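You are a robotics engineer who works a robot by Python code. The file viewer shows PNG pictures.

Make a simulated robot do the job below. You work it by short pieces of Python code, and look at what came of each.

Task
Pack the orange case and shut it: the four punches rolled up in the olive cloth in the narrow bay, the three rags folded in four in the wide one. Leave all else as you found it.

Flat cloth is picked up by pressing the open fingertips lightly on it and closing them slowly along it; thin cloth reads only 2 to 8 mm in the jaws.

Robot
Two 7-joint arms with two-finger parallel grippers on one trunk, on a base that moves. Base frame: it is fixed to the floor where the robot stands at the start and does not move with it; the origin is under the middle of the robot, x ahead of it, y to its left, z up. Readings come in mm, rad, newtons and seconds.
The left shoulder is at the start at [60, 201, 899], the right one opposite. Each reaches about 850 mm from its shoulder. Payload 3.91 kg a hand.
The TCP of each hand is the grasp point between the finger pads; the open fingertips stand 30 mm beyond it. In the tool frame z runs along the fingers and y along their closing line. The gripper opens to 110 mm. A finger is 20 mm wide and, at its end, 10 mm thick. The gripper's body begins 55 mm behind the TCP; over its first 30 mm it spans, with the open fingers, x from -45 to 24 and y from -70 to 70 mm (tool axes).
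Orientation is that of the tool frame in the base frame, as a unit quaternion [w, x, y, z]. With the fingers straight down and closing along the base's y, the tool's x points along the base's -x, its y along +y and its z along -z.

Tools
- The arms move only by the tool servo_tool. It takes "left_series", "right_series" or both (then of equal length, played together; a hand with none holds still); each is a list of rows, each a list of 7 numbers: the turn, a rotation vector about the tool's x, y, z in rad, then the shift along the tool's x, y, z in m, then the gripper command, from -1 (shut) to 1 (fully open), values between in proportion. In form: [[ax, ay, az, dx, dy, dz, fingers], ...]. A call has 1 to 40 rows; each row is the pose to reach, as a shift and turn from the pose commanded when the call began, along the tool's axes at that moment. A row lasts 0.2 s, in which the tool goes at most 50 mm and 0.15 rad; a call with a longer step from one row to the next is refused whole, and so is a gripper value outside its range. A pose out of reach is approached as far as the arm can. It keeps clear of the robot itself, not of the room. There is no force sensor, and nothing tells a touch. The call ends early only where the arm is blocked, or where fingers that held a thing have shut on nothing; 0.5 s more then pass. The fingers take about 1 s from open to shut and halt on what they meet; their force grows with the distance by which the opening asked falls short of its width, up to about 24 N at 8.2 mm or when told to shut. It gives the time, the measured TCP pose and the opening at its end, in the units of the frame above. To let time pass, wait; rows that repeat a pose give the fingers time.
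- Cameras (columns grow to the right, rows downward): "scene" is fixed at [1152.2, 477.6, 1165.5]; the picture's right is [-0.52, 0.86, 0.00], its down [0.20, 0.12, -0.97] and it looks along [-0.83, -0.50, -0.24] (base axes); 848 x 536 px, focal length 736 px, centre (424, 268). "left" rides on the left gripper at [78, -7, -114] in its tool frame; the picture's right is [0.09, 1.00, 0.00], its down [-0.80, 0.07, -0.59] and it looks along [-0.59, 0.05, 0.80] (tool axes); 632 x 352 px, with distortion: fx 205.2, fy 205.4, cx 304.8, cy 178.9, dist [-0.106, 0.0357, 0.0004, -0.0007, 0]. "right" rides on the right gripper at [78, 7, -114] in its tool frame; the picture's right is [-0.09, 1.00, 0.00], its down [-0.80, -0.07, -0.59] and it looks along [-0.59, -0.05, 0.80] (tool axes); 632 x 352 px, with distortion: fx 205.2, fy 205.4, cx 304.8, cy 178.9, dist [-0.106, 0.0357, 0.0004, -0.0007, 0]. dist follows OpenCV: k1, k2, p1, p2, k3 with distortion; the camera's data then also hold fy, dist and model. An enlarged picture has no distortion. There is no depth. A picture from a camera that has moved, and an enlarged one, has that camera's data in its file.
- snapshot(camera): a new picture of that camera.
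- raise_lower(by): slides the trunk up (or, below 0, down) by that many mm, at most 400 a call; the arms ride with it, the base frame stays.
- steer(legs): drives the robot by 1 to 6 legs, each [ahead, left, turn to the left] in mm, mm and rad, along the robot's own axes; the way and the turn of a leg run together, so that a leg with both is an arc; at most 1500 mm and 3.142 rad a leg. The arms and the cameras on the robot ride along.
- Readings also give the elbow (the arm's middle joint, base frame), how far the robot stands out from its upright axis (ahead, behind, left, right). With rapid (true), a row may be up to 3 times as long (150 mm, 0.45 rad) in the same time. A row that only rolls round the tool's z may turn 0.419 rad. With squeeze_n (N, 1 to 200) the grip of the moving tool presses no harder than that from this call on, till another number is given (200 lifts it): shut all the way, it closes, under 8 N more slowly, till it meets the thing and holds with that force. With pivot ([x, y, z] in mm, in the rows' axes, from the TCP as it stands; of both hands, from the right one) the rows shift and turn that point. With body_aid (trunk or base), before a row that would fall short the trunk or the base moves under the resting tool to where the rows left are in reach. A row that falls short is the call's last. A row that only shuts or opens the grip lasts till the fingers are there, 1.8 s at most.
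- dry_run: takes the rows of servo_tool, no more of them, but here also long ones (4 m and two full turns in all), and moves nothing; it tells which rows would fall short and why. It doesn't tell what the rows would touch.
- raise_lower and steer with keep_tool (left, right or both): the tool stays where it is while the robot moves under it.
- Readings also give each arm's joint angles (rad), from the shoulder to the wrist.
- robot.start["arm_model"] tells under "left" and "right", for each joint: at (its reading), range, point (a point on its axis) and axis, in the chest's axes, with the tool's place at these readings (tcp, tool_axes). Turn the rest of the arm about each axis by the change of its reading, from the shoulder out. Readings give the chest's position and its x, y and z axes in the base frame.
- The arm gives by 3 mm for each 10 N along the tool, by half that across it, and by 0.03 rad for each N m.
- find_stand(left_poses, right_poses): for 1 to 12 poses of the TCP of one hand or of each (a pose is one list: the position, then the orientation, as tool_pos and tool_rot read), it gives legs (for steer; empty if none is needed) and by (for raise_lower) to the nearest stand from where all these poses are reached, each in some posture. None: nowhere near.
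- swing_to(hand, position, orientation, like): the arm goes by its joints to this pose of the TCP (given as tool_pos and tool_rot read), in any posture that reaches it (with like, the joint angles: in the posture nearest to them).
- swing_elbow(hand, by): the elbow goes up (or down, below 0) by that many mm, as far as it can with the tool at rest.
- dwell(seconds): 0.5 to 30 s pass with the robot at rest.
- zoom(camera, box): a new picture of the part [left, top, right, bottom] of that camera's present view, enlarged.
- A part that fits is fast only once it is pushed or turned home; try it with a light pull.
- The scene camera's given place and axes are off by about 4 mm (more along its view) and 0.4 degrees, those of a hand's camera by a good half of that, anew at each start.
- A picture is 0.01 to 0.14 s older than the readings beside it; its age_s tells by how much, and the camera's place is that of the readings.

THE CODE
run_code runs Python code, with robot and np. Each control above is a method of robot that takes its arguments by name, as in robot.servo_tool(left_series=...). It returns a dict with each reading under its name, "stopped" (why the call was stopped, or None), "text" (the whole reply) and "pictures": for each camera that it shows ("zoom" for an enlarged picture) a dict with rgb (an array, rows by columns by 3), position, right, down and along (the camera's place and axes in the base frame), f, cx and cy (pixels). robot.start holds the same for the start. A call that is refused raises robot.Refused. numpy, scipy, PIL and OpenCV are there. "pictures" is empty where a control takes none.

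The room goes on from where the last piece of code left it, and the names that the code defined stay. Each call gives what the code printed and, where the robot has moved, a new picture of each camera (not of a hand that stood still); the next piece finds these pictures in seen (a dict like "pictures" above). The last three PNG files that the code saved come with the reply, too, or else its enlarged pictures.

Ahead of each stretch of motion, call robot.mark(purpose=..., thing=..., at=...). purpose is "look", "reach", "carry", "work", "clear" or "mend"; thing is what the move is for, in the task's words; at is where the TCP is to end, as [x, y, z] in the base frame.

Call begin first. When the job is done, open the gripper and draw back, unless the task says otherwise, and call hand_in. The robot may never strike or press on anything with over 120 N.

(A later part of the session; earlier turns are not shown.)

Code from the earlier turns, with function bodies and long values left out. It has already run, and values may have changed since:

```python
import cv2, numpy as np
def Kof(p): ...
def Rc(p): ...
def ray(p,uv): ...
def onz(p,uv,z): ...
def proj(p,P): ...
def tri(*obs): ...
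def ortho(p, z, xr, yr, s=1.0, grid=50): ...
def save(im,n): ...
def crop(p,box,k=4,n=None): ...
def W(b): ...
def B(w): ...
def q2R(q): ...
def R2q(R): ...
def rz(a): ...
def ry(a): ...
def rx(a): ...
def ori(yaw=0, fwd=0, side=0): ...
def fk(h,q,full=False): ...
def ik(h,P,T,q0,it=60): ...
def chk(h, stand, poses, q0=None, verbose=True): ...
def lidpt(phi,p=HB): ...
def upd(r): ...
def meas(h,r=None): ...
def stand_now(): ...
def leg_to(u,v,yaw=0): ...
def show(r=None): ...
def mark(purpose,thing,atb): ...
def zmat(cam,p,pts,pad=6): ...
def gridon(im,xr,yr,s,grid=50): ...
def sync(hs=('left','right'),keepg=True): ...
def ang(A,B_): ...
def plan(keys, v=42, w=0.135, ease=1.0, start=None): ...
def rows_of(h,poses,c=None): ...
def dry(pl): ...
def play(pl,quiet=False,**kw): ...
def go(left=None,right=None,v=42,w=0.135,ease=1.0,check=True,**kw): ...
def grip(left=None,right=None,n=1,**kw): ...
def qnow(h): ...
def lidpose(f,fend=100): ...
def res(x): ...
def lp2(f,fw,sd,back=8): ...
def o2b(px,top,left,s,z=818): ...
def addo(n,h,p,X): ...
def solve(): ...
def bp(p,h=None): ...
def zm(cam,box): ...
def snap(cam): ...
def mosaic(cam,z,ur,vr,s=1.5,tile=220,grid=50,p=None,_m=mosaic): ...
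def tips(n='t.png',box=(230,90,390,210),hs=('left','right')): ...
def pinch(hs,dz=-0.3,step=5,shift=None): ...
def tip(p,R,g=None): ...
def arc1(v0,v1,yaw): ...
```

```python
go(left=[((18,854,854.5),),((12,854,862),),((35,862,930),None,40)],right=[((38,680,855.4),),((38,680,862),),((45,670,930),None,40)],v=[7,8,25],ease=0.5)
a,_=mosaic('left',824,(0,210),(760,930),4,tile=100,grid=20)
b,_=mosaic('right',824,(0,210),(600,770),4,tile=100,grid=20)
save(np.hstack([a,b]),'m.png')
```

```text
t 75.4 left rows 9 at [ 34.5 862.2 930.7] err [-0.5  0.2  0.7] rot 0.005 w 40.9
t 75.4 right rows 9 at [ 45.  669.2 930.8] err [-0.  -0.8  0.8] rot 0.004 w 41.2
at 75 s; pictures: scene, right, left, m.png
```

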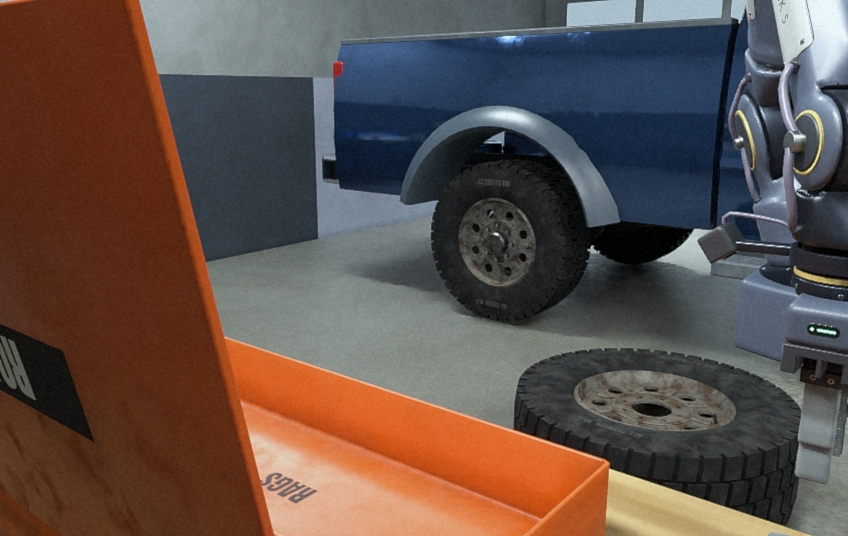

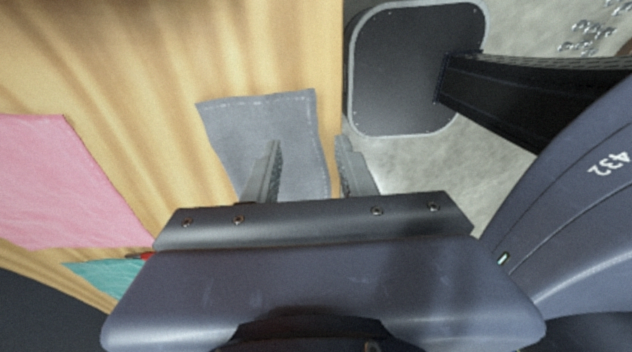

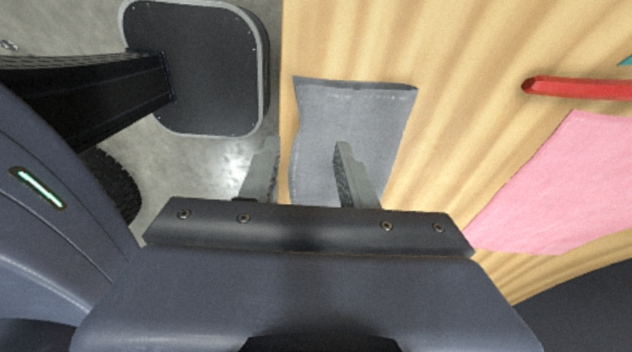

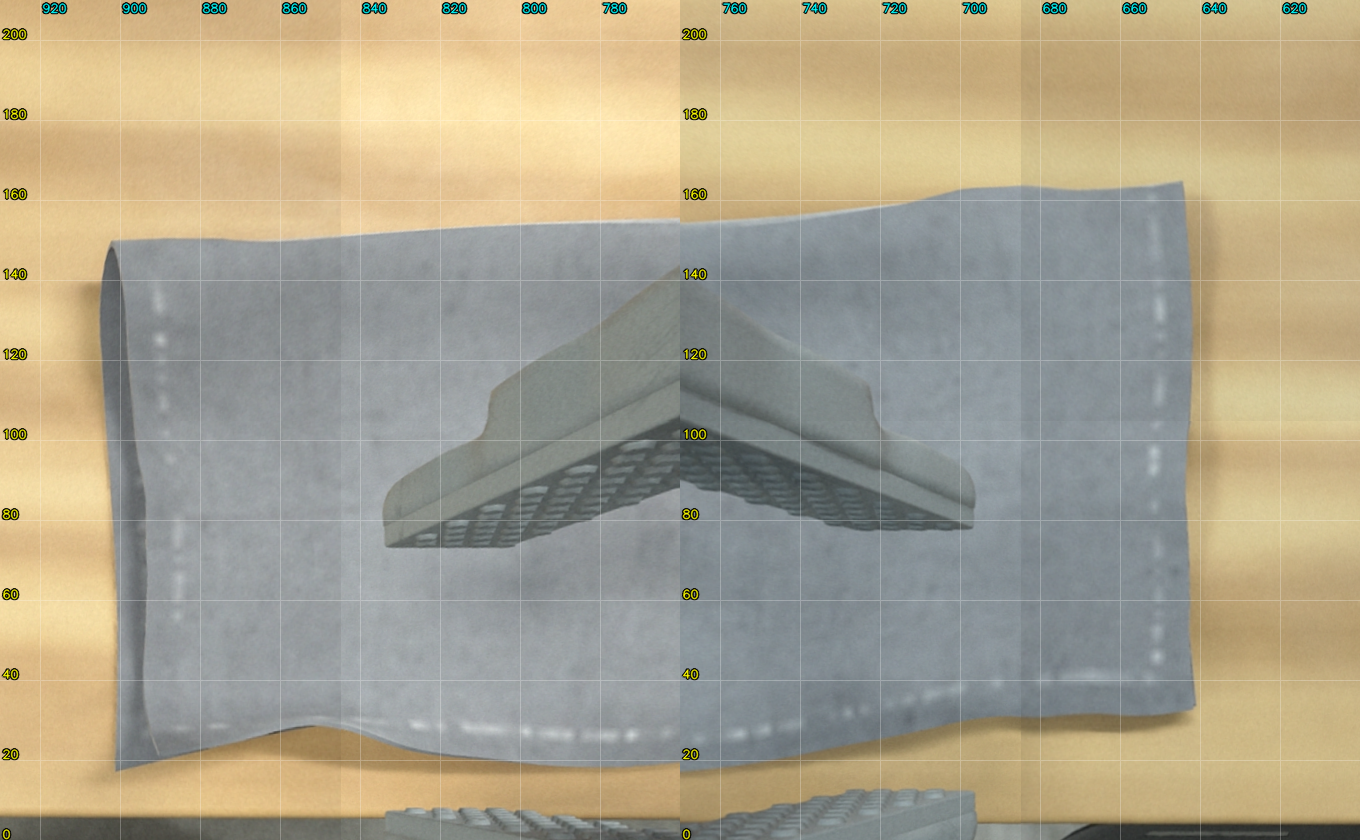

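```python
mark('reach','grey rag',(87,771,851))
Rg=ori(3)
go(left=[((70,960,975),ori(-90,0,-15)),((130,1040,1000),ori(-90,0,-35)),((140,1050,1000),ori(-90,0,-38))],
   right=[((60,705,930),ori(55),46),((87,771,890),Rg,50),((87,771,862),Rg,50)],v=[35,35,15])
go(right=[((87,771,850.6),)],v=5,ease=0.5,check=False); show()
a,_=mosaic('right',824,(0,210),(600,940),3,tile=110,grid=20); save(a,'m.png')
```

```text
t 79.7 left rows 16 at [ 138.8 1049.8 1000.4] err [-1.2 -0.2  0.4] rot 0.004 w 40.9
t 79.7 right rows 16 at [ 87.  771.3 862.1] err [0.  0.3 0.1] rot 0.005 w 51.2
t 81.1 right rows 4 at [ 87.3 771.3 852.9] err [0.3 0.3 2.3] rot 0.003 w 48.4
t 81.1 stopped None stand [-349.6  764.8 1134.2   -0.1]
  left [ 139.4 1049.4 1000.7] z [0.0, -0.62, -0.79] y [1.0, 0.0, -0.0] w 40.9 q [-0.054, 0.764, -0.737, 1.504, 0.778, 1.319, -2.449]
  right [ 87.3 771.3 852.9] z [-0.0, -0.0, -1.0] y [-0.05, 1.0, -0.0] w 48.4 q [-0.728, 1.169, -0.41, 1.672, 0.148, 0.522, 0.333]
at 81 s; pictures: scene, right, left, m.png
```

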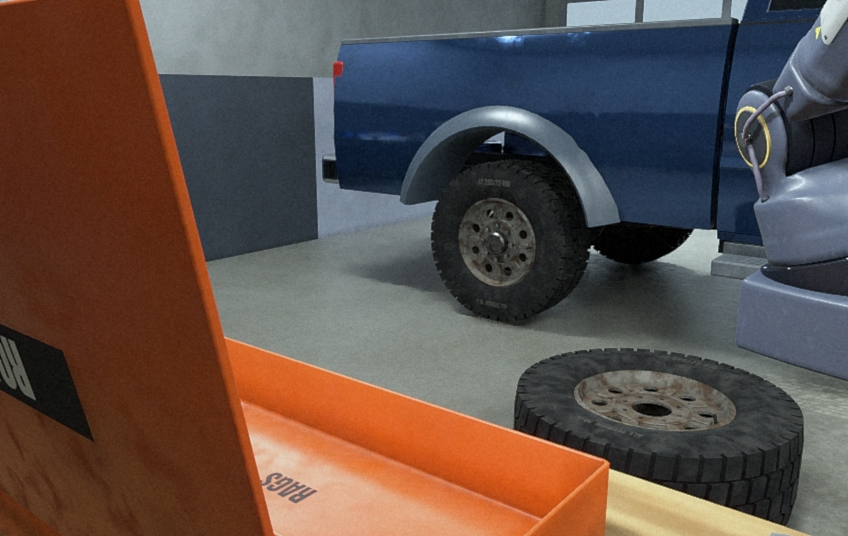

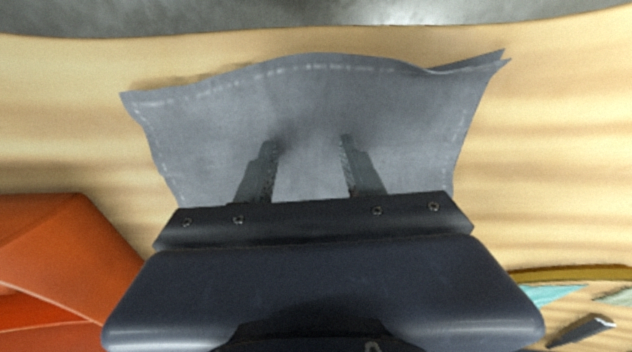

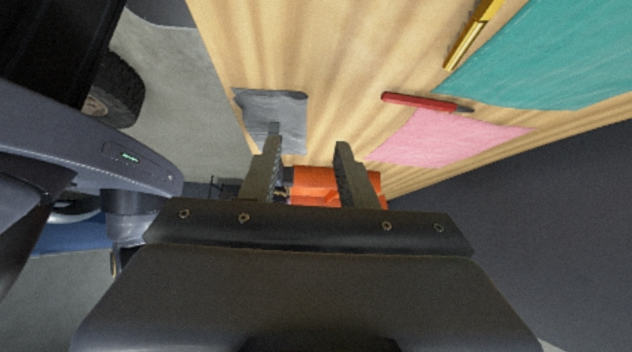

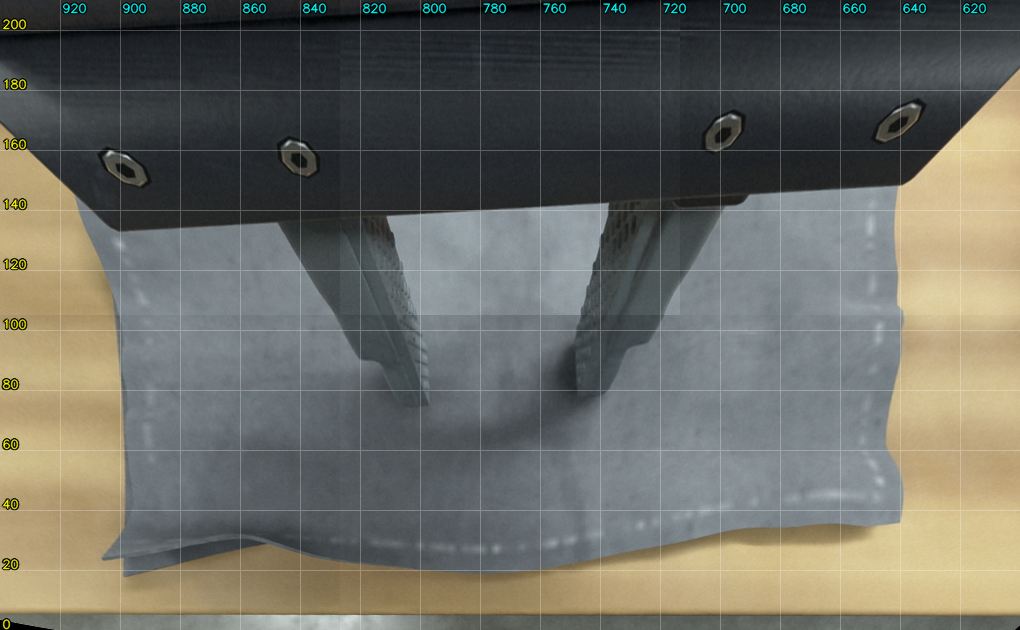

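```python
mark('work','grey rag',(87,771,900))
pinch(('right',),step=13,dz=0)
go(right=[((87,771,900),)],v=15)
save(np.hstack([zm('right',(180,40,440,200))['rgb'],zm('left',(215,70,335,170))['rgb']]),'t.png')
```

```text
t 83.6 right rows 4 at [ 87.3 771.1 852.9] err [0.3 0.1 2.3] rot 0.001 w 9.7
t 85.3 right rows 6 at [ 86.8 771.3 900. ] err [-0.2  0.3  0. ] rot 0.002 w 9.4
at 85 s; pictures: scene, right, t.png
```

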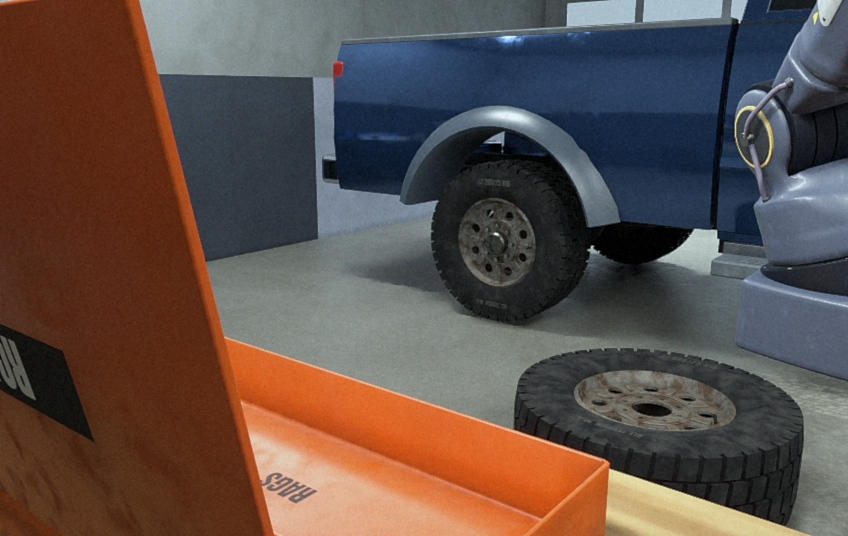

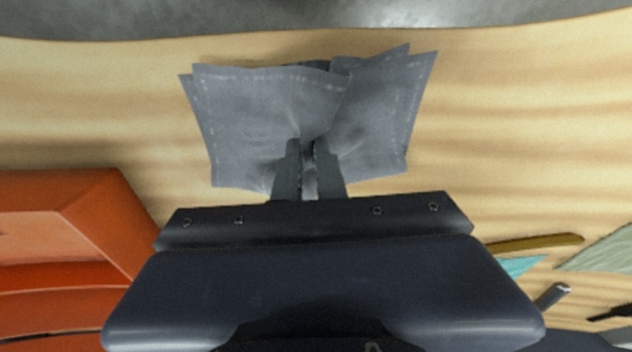

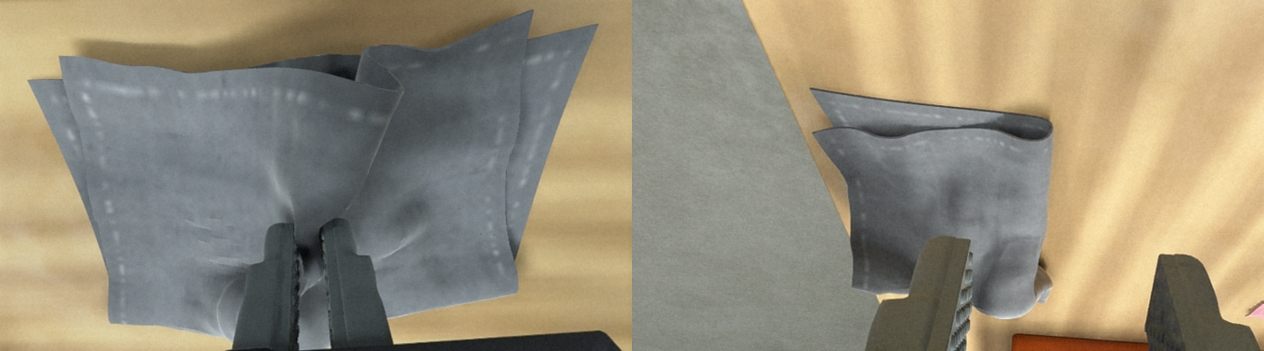

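```python
mark('carry','grey rag',(87,771,1000))
go(right=[((87,771,1000),)],v=20)
save(np.hstack([zm('right',(200,60,420,200))['rgb'],zm('left',(200,90,360,210))['rgb']]),'t.png')
```

```text
t 87.0 right rows 7 at [  87.3  770.8 1000.7] err [ 0.3 -0.2  0.7] rot 0.002 w 9.4
at 87 s; pictures: scene, right, t.png
```

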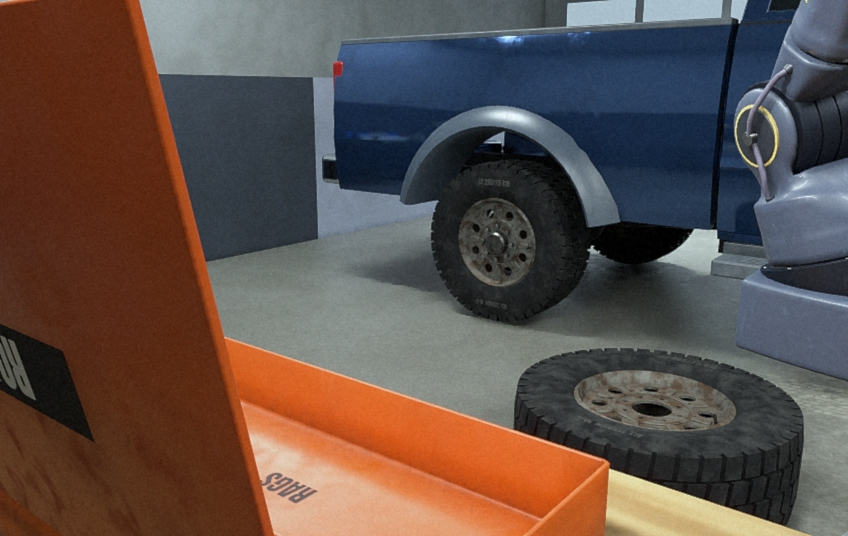

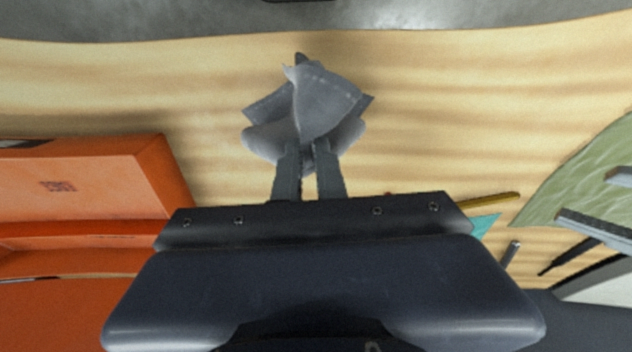

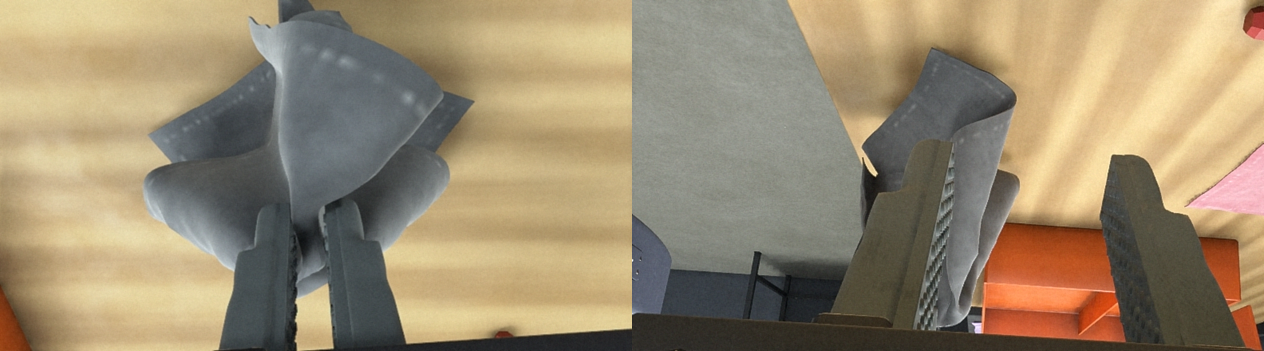

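```python
ZR=zm('right',(225,40,395,185)); ZLf=zm('left',(205,90,335,210))
save(np.hstack([ZR['rgb'],ZLf['rgb']]),'t.png'); print(ZR['rgb'].shape)
za=zm('right',(200,60,420,200)); zb=zm('left',(200,90,360,210))
print(tri((za,(472,100)),(zb,(302,48)))); print(tri((za,(445,170)),(zb,(383,98))))
```

```text
(351, 632, 3)
(array([ 86.3, 867.3, 824.2]), [0.6, 0.6])
(array([130.2, 852.2, 840.9]), [9.5, 9.5])
at 88 s; pictures: t.png
```

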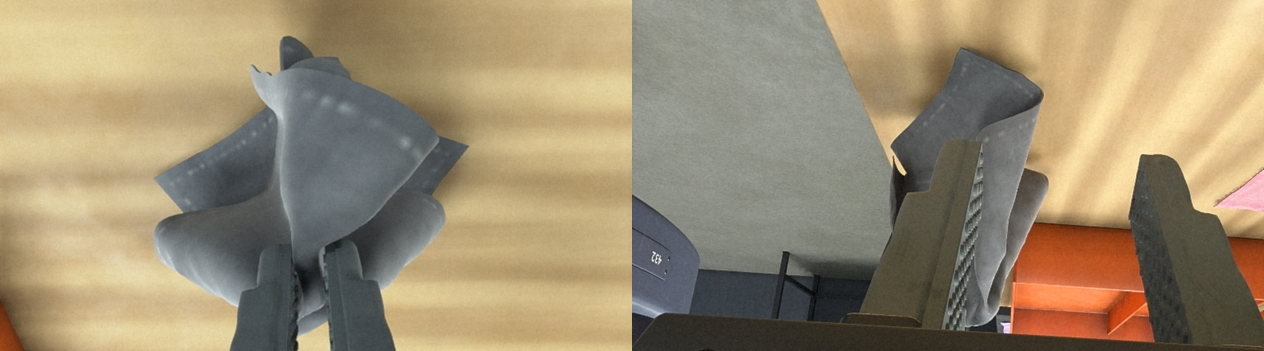

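```python
mark('mend','grey rag',(255,771,875))
go(right=[((140,771,985),),((205,771,935),),((250,771,880),ori(0))],v=22)
go(right=[((250,771,885),None,45),((235,765,960),None,45),((150,700,1010),ori(45),30)],v=[3,25,35])
a,_=mosaic('right',824,(0,330),(600,940),2.5,tile=170,grid=20); save(a,'m.png')
```

```text
t 90.8 right rows 12 at [250.1 771.3 880.2] err [0.1 0.3 0.2] rot 0.005 w 9.4
t 94.1 right rows 13 at [ 149.6  699.8 1010.6] err [-0.4 -0.2  0.6] rot 0.005 w 29.0
at 94 s; pictures: scene, right, m.png
```

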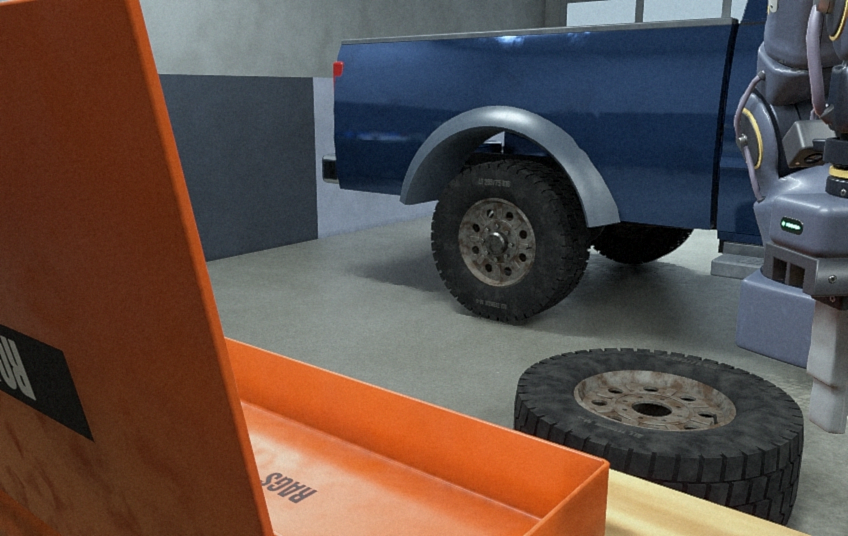

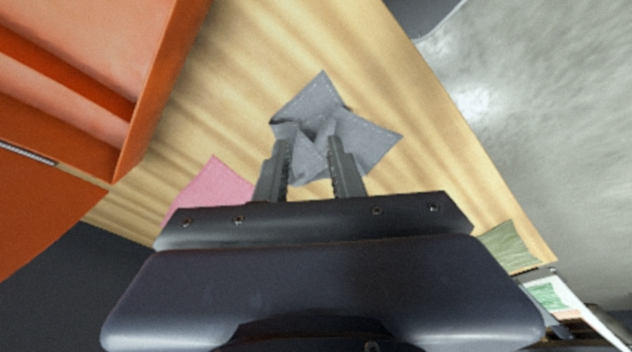

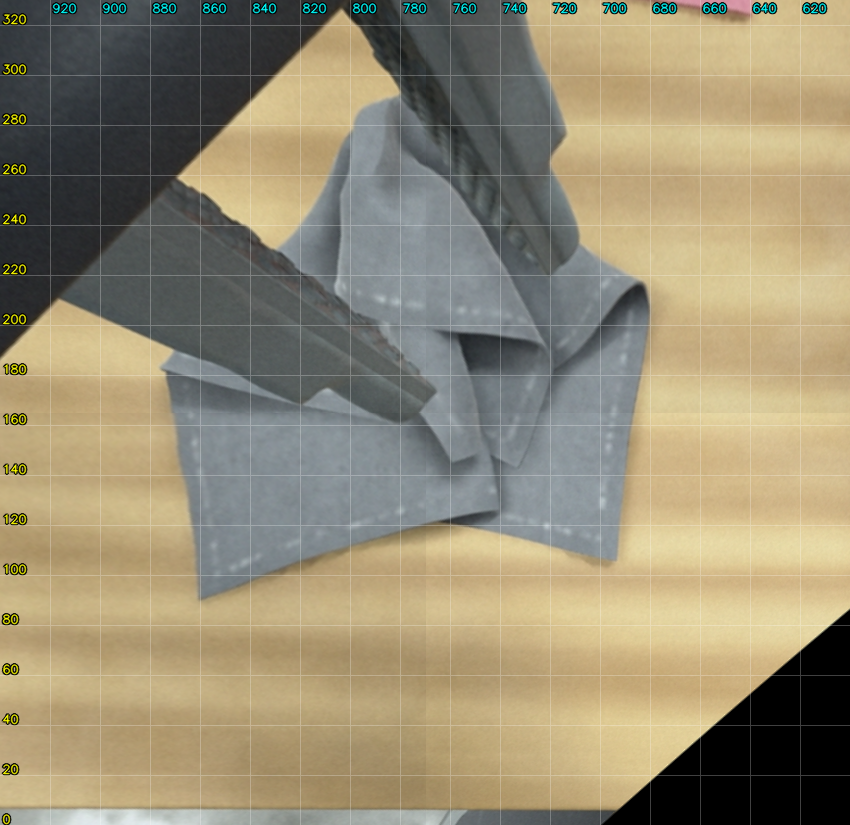

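```python
ZP={'left':849.2,'right':850.6}
mark('mend','grey rag',(118,777,850))
go(left=[((120,920,950),ori(-82,0,-12),30),((110,849,890),ori(-77),26),((110,849,861),),((110,849,ZP['left']),)],
   right=[((135,703,950),ori(68),27),((125.5,706,890),ori(80),26),((125.5,706,861),),((125.5,706,ZP['right']),)],v=[38,32,18,5])
tips('t0.png')
pinch(('left','right'),step=7,dz=0); tips()
```

```text
t 97.0 left rows 13 at [109.5 847.3 851.6] err [-0.5 -1.7  2.4] rot 0.005 w 25.8
t 97.0 right rows 13 at [125.7 705.  852.4] err [ 0.2 -1.   1.8] rot 0.007 w 26.0
t 103.0 left rows 3 at [109.4 846.9 851.9] err [-0.6 -2.1  2.7] rot 0.007 w 3.4
t 103.0 right rows 3 at [126.3 704.9 852.4] err [ 0.8 -1.1  1.8] rot 0.006 w 1.4
at 103 s; pictures: scene, right, left, t0.png, t.png
```

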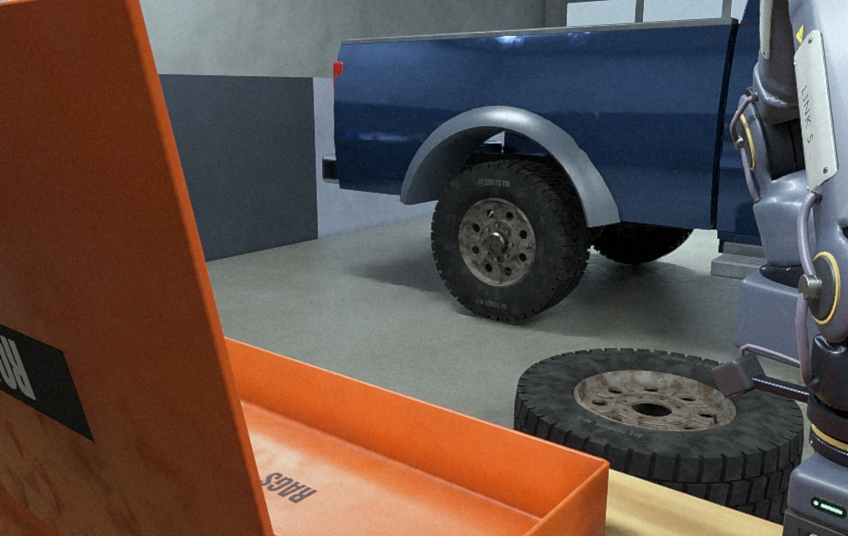

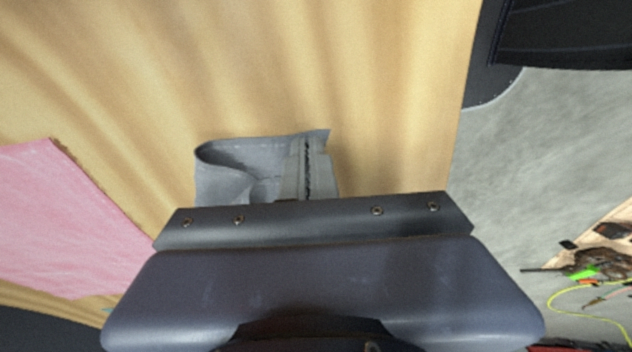

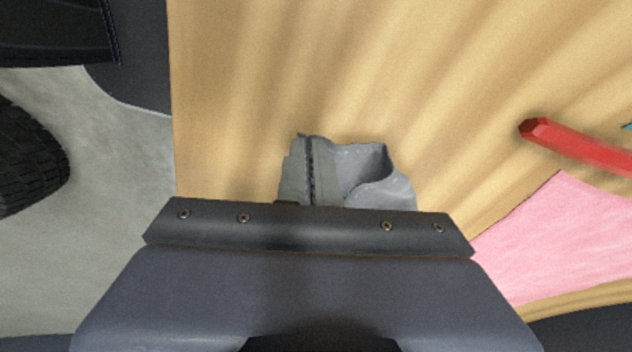

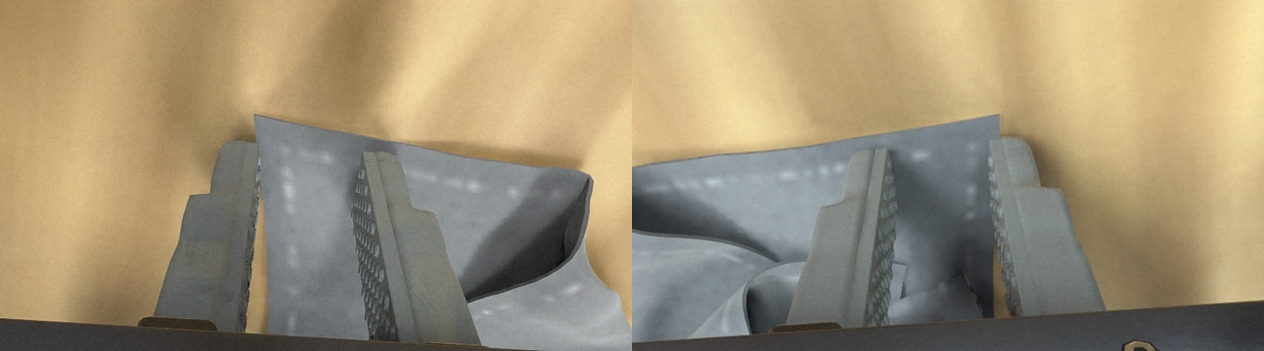

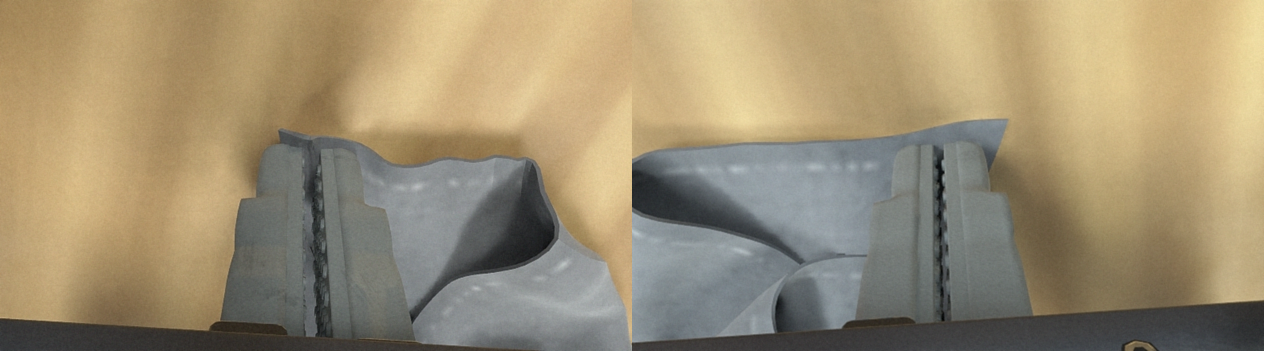

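```python
go(left=[((108,853,865),ori(-80)),((108,875,905),ori(-90))],right=[((123,703,865),ori(82)),((108,672,905),ori(90))],v=15)
tips(box=(200,60,420,200))
```

```text
t 105.6 left rows 7 at [107.4 874.3 905.1] err [-0.6 -0.7  0.1] rot 0.003 w 2.8
t 105.6 right rows 7 at [107.8 672.  904.6] err [-0.2  0.  -0.4] rot 0.005 w 0.6
at 106 s; pictures: scene, right, left, t.png
```

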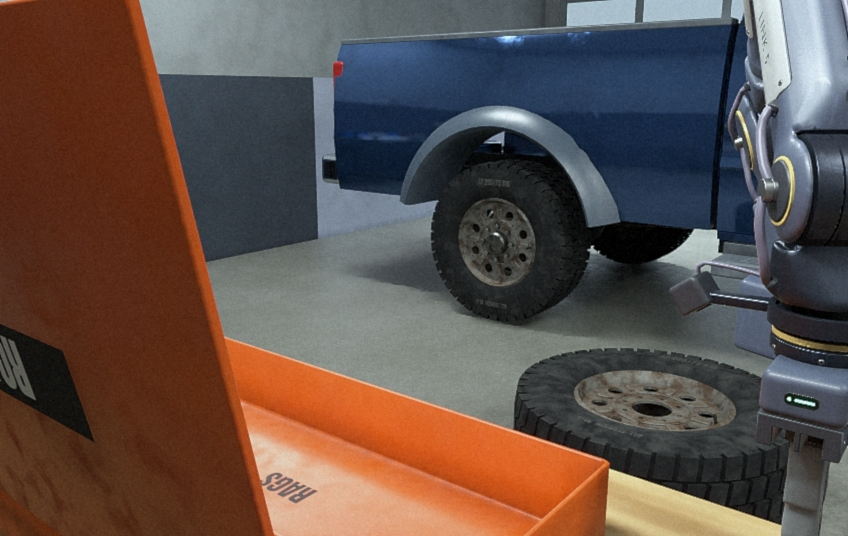

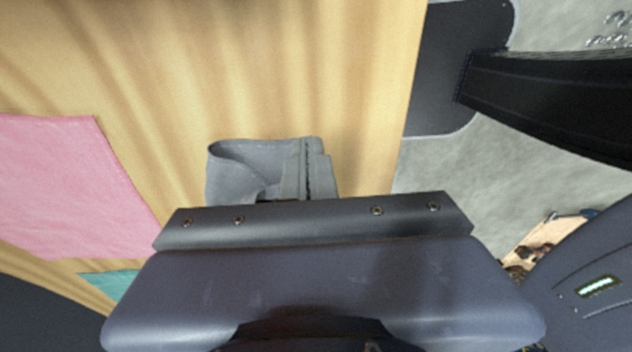

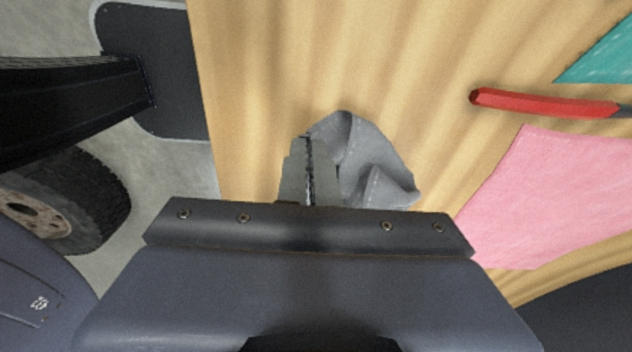

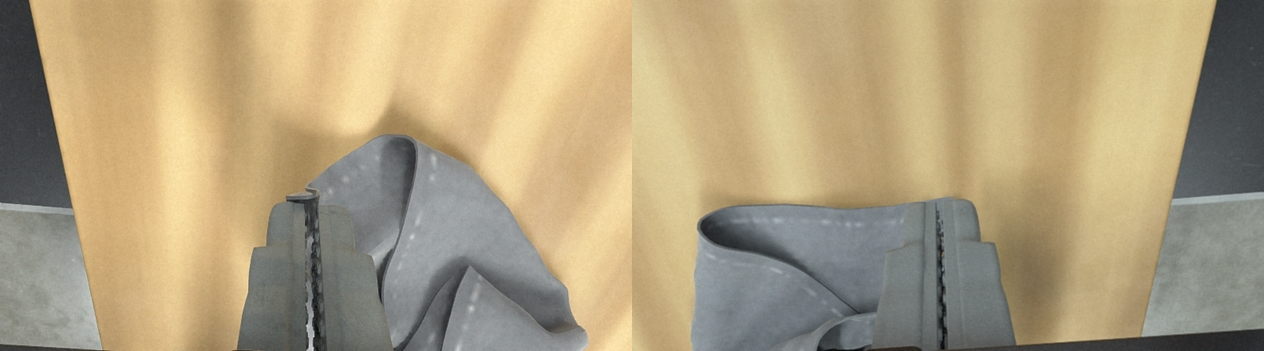

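```python
save(np.hstack([zm('right',(265,115,355,175))['rgb'],zm('left',(265,110,355,170))['rgb']]),'t.png')
```

```text
at 106 s; pictures: t.png
```

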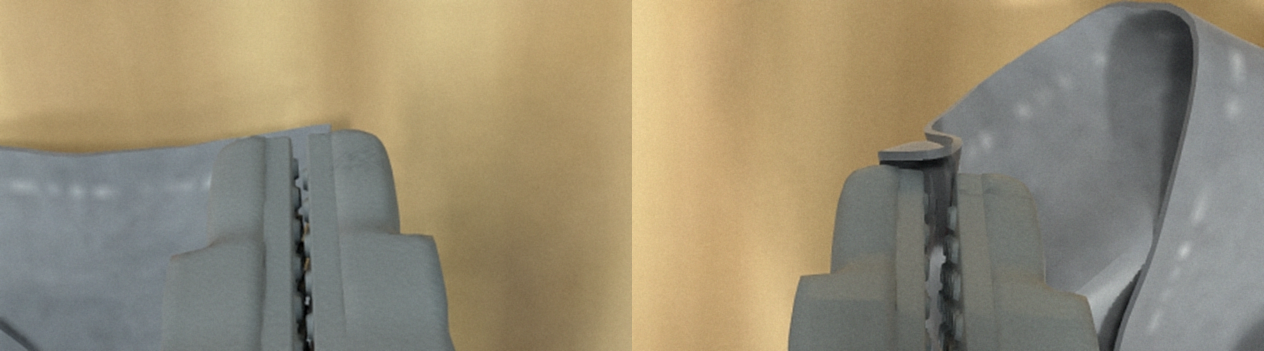

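```python
z=zm('right',(265,115,355,175)); c=onz(z,[(330,125),(100,153)],823.5); print(c)
R=ori(83); n=rz(-7)@[1,0,0]; t=rz(-7)@[0,1,0]
P=c[0]+23*n+17*t; P[2]=850.0; print(P)
go(right=[(P+[-3,-5,35],R,30),(P+[0,0,11],R,30),(P,R,30)],v=[25,15,5])
tips('t0.png',hs=('right',))
pinch(('right',),step=9,dz=0); tips(hs=('right',))
```

```text
[[101.3 685.5 823.5]
 [143.3 687.4 823.5]]
[126.2 699.6 850. ]
t 107.5 right rows 8 at [126.5 700.6 852.2] err [0.3 1.  2.2] rot 0.003 w 30.4
t 113.7 right rows 3 at [127.6 700.6 852.5] err [1.4 1.1 2.5] rot 0.011 w 3.1
at 114 s; pictures: scene, right, t0.png, t.png
```

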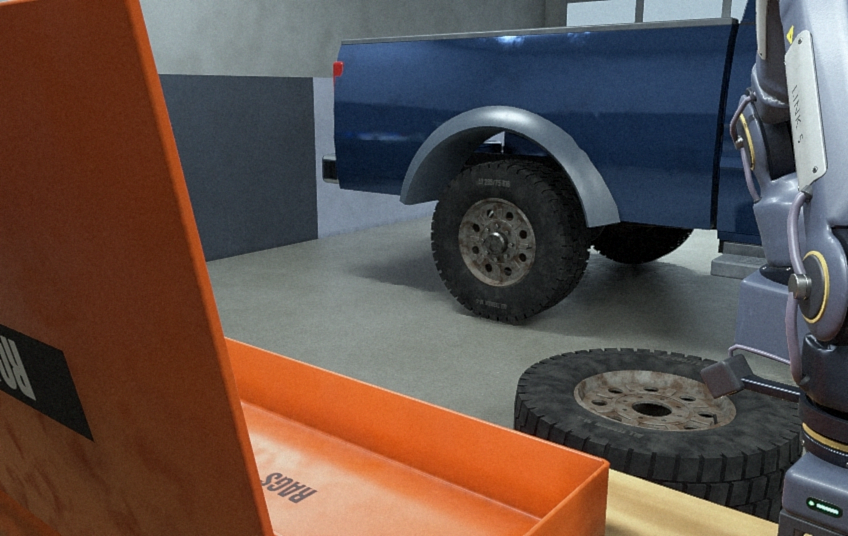

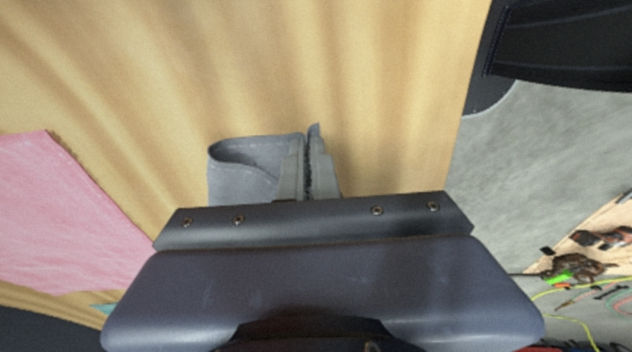

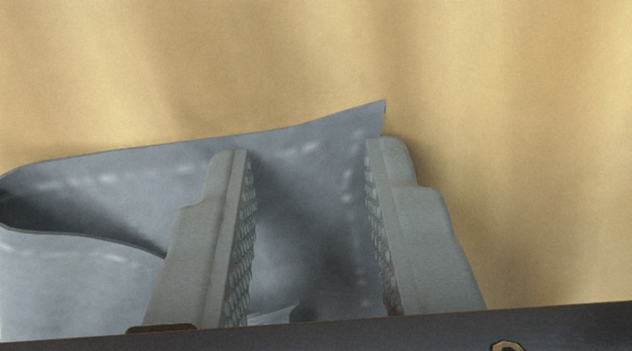

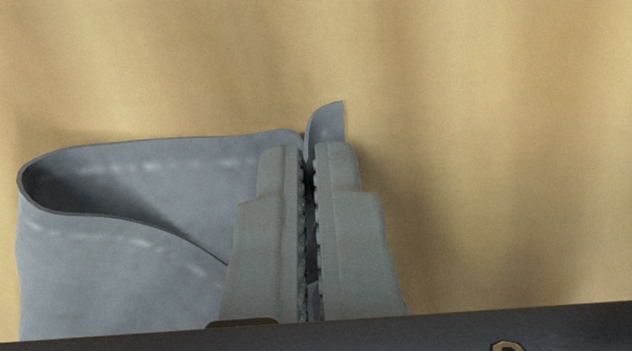

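```python
def pair(c,a,d,tl=0,sp=0,g=None,yl=-90,yr=90):
    # c: centre between the tips; a: turn of the pair (deg); d: tip spacing; tl: lean along the pair's own u; sp: wrists spread
    Z=rz(a); c=np.array(c,float); dl=Z@[0,d/2,0]
    return tip(c+dl,Z@ori(yl,tl,-sp),g),tip(c-dl,Z@ori(yr,tl,sp),g)
def pairs(lst):
    L=[pair(*x) if not isinstance(x,dict) else pair(**x) for x in lst]
    return dict(left=[l for l,r in L],right=[r for l,r in L])
k=pairs([((120,778,900),0,215),((145,775,1000),-10,224),((158,740,1075),-50,224),((160,690,1085),-90,224)])
pl=plan(k,v=30); print(dry(pl))
for h in k: chk(h,stand_now(),[x[:2] for x in k[h]],qnow(h))
k2=pairs([((160,730,1035),-90,224),((160,830,930),-90,224),((160,780,910),-90,224,15),((160,725,835),-90,224,30)])
pl2=plan({h:k[h]+k2[h] for h in k},v=30); print(dry(pl2))
```

```text
every row is in reach
[120. 886. 930.] err 0.0 0.000 margin 0.91 -0.72 0.98 -0.77 1.74 0.43 0.70 -1.72 elbow [ -79.  856. 1374.]
[ 164.  885. 1030.] err 0.0 0.000 margin 1.01 -0.67 0.82 -0.69 1.51 0.16 1.00 -1.69 elbow [ -98.  900. 1404.]
[ 244.  812. 1105.] err 0.0 0.000 margin 0.60 -0.46 0.95 -0.22 0.91 -0.15 1.41 -2.09 elbow [ -45.  919. 1361.]
[ 272.  690. 1115.] err 43.9 0.137 margin 0.02 -0.52 1.49 -0.02 0.05 -0.29 1.90 -2.70 elbow [   2.  819. 1219.]
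[120. 670. 930.] err 0.0 0.000 margin 0.94 -0.36 0.85 -0.16 1.72 -0.35 0.70 -1.04 elbow [ -53.  570. 1374.]
[ 126.  665. 1030.] err 0.0 0.000 margin 1.00 -0.43 0.66 -0.18 1.65 -0.28 0.96 -0.94 elbow [-103.  553. 1415.]
[  72.  668. 1105.] err 0.0 0.000 margin 0.90 -0.68 0.45 -0.35 1.75 -0.20 1.10 -0.24 elbow [-177.  546. 1452.]
[  48.  690. 1115.] err 0.0 0.000 margin 0.86 -0.86 0.44 -0.47 1.79 -0.14 1.11 0.49 elbow [-199.  560. 1459.]
every row is in reach
at 114 s; pictures: scene
```

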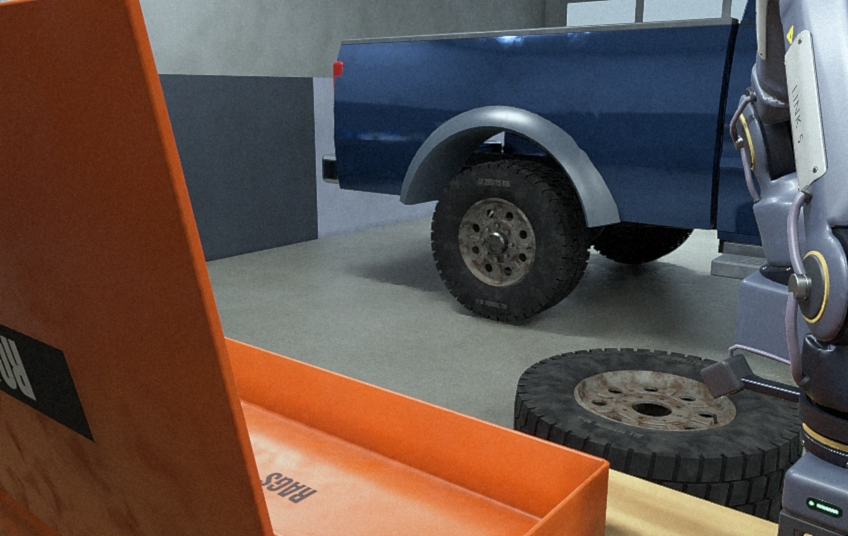

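```python
k=pairs([((120,778,900),0,215),((145,780,1000),-10,224),((158,770,1070),-50,224),((160,750,1080),-90,224)])
k2=pairs([((160,795,1035),-90,224),((160,905,925),-90,224),((160,850,905),-90,224,-12),((160,800,835),-90,224,-22)])
for h in k: chk(h,stand_now(),[x[:2] for x in k[h]+k2[h]],qnow(h))
mark('carry','grey rag',(160,750,1110))
go(**k,v=30); show()
```

```text
[120. 886. 930.] err 0.0 0.000 margin 0.91 -0.72 0.98 -0.77 1.74 0.43 0.70 -1.72 elbow [ -79.  856. 1374.]
[ 164.  890. 1030.] err 0.0 0.000 margin 1.01 -0.66 0.81 -0.69 1.52 0.16 1.00 -1.70 elbow [ -97.  903. 1404.]
[ 244.  842. 1100.] err 0.0 0.000 margin 0.63 -0.40 0.91 -0.20 0.97 -0.19 1.37 -2.12 elbow [ -46.  939. 1366.]
[ 272.  750. 1110.] err 0.0 0.000 margin 0.37 -0.37 1.18 0.28 0.51 -0.57 1.64 -2.63 elbow [   1.  903. 1293.]
[ 272.  795. 1065.] err 0.0 0.000 margin 0.44 -0.16 1.14 0.54 0.76 -0.80 1.52 -2.56 elbow [  12.  967. 1285.]
[272. 905. 955.] err 0.0 0.000 margin 0.43 0.21 1.19 0.74 1.03 -1.07 1.35 -2.57 elbow [  16. 1070. 1230.]
[272. 844. 934.] err 0.0 0.000 margin 0.55 -0.05 1.30 0.55 0.89 -1.09 1.41 -2.45 elbow [  34.  982. 1225.]
[272. 789. 863.] err 0.0 0.000 margin 0.49 -0.26 1.57 0.34 0.58 -1.04 1.45 -2.44 elbow [  36.  883. 1164.]
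[120. 670. 930.] err 0.0 0.000 margin 0.94 -0.36 0.85 -0.16 1.72 -0.35 0.70 -1.04 elbow [ -53.  570. 1374.]
[ 126.  670. 1030.] err 0.0 0.000 margin 1.01 -0.44 0.67 -0.18 1.65 -0.27 0.96 -0.93 elbow [-103.  556. 1414.]
[  72.  698. 1100.] err 0.0 0.000 margin 0.92 -0.73 0.50 -0.34 1.72 -0.18 1.09 -0.19 elbow [-169.  563. 1449.]
[  48.  750. 1110.] err 0.0 0.000 margin 0.90 -0.93 0.55 -0.44 1.71 -0.08 1.11 0.58 elbow [-186.  598. 1453.]
[  48.  795. 1065.] err 0.0 0.000 margin 0.97 -0.93 0.69 -0.38 1.69 -0.06 1.00 0.65 elbow [-162.  637. 1438.]
[ 48. 905. 955.] err 0.0 0.000 margin 0.97 -0.95 1.09 -0.27 1.47 -0.00 0.85 0.79 elbow [-117.  738. 1365.]
[ 48. 844. 934.] err 0.0 0.000 margin 0.89 -0.71 0.95 -0.17 1.76 0.04 0.52 0.57 elbow [ -84.  662. 1381.]
[ 48. 789. 863.] err 0.0 0.000 margin 0.76 -0.30 1.02 0.03 1.90 0.04 0.21 0.27 elbow [ -16.  581. 1329.]
t 119.4 left rows 20 at [ 270.7  749.1 1110.2] err [-1.3 -0.9  0.2] rot 0.006 w 2.5
t 119.4 right rows 20 at [  48.7  750.3 1110. ] err [0.7 0.3 0. ] rot 0.009 w 2.8
t 119.4 stopped None stand [-349.6  764.8 1133.5   -0.1]
  left [ 270.7  749.1 1110.2] z [-0.0, 0.0, -1.0] y [-0.0, -1.0, -0.0] w 2.5 q [-0.401, 1.157, 0.164, 0.541, -0.461, 1.618, -2.642]
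  right [  48.7  750.3 1110. ] z [0.0, 0.01, -1.0] y [0.01, 1.0, 0.01] w 2.8 q [-0.948, 0.541, -0.449, 1.717, -0.079, 1.107, 0.579]
at 119 s; pictures: scene, right, left
```

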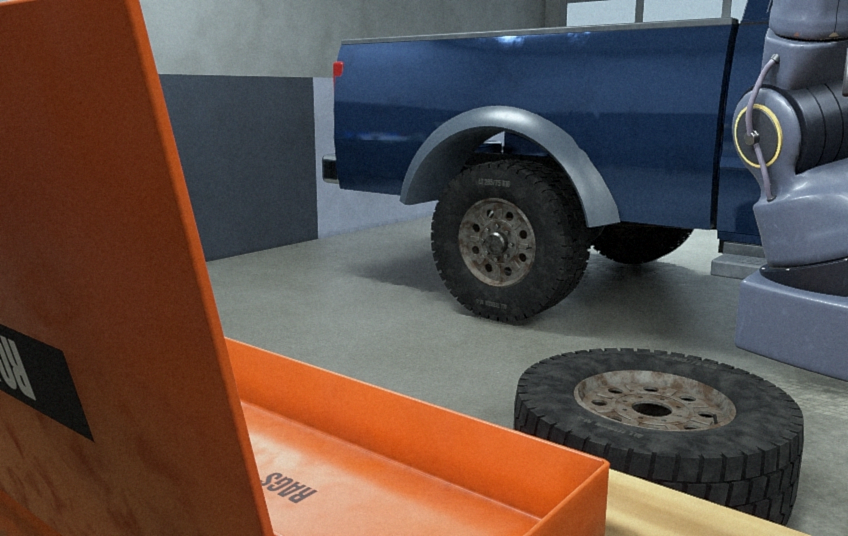

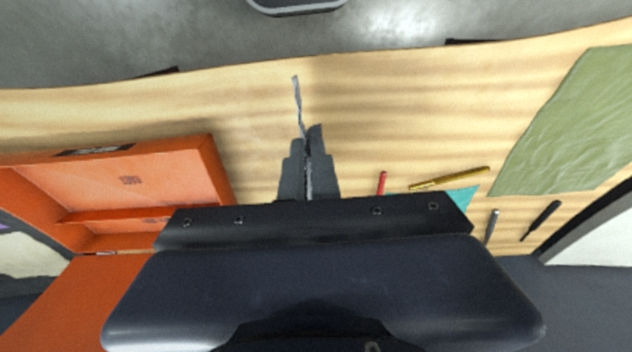

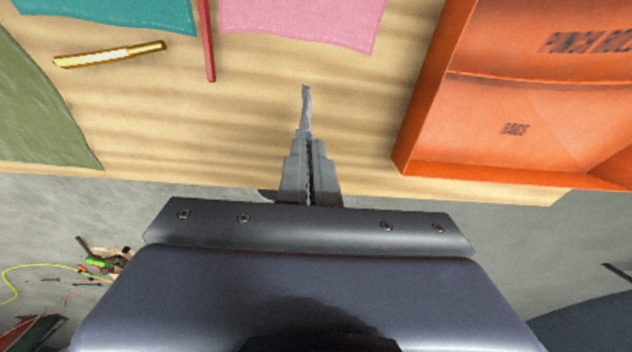

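```python
mark('work','grey rag',(160,905,950))
go(**pairs([((160,768,1052),-90,224),((160,812,1020),-90,224),((160,905,922),-90,224)]),v=20)
a,_=mosaic('left',824,(200,320),(740,960),3,tile=120,grid=20)
b,_=mosaic('right',824,(0,120),(740,960),3,tile=120,grid=20)
save(np.vstack([a,b]),'m.png')
```

```text
t 123.0 left rows 14 at [270.6 905.4 952.1] err [-1.4  0.4  0.1] rot 0.005 w 2.5
t 123.0 right rows 14 at [ 48.8 906.5 952.7] err [0.8 1.5 0.7] rot 0.005 w 2.8
at 123 s; pictures: scene, right, left, m.png
```

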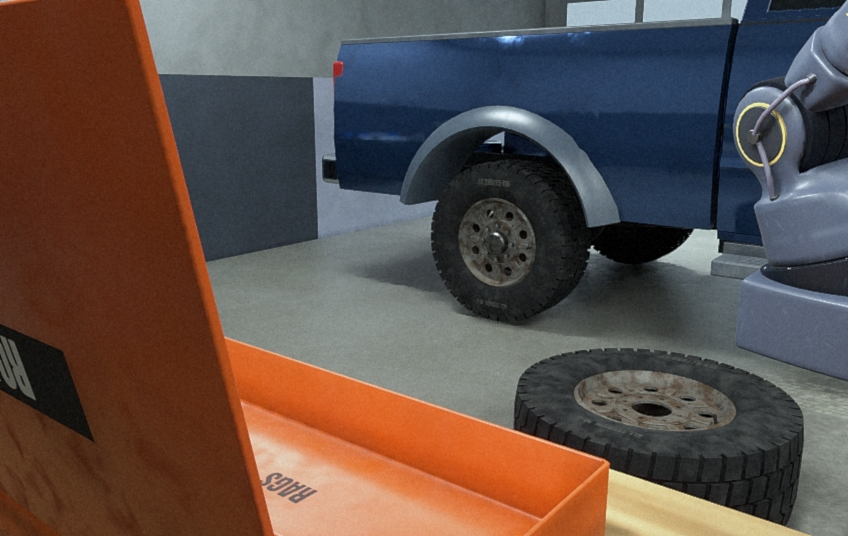

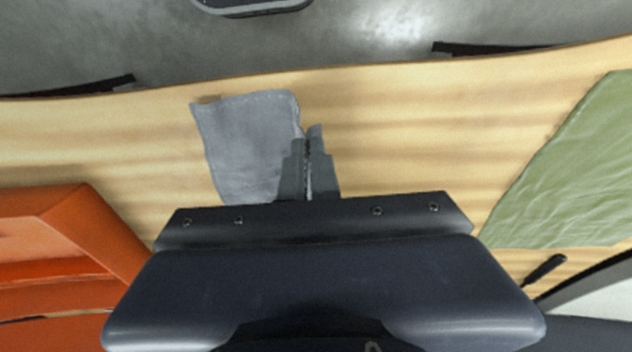

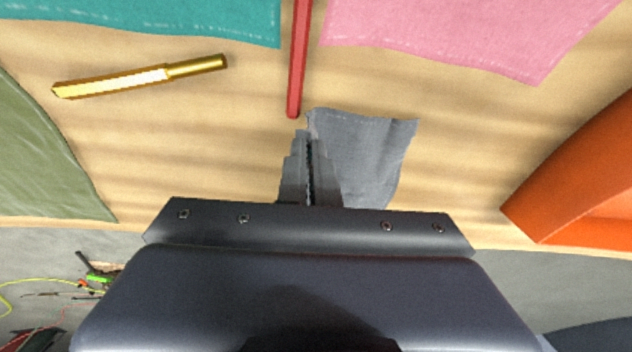

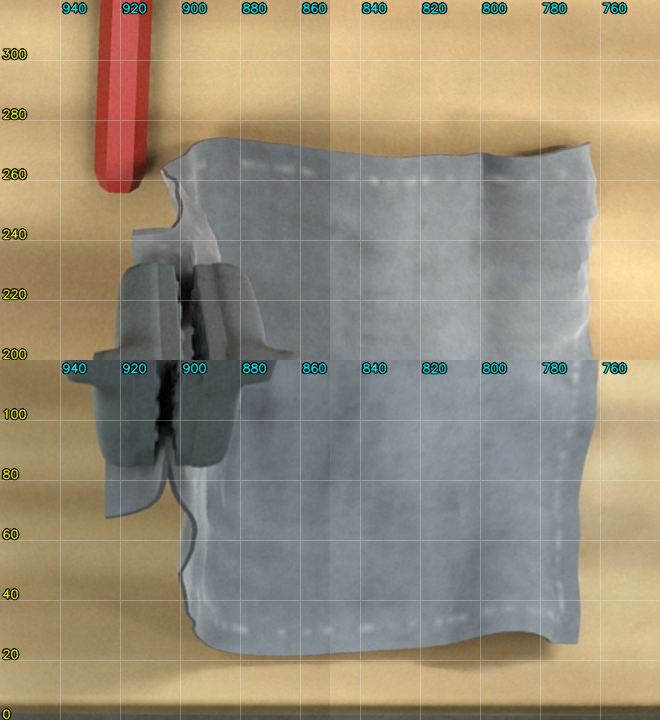

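```python
save(np.vstack([np.hstack([zm('left',(300,95,440,215))['rgb'],zm('left',(365,105,425,150))['rgb']]),np.hstack([zm('right',(170,80,320,210))['rgb'],zm('right',(175,85,245,135))['rgb']])]),'t.png')
```

```text
at 123 s; pictures: t.png
```

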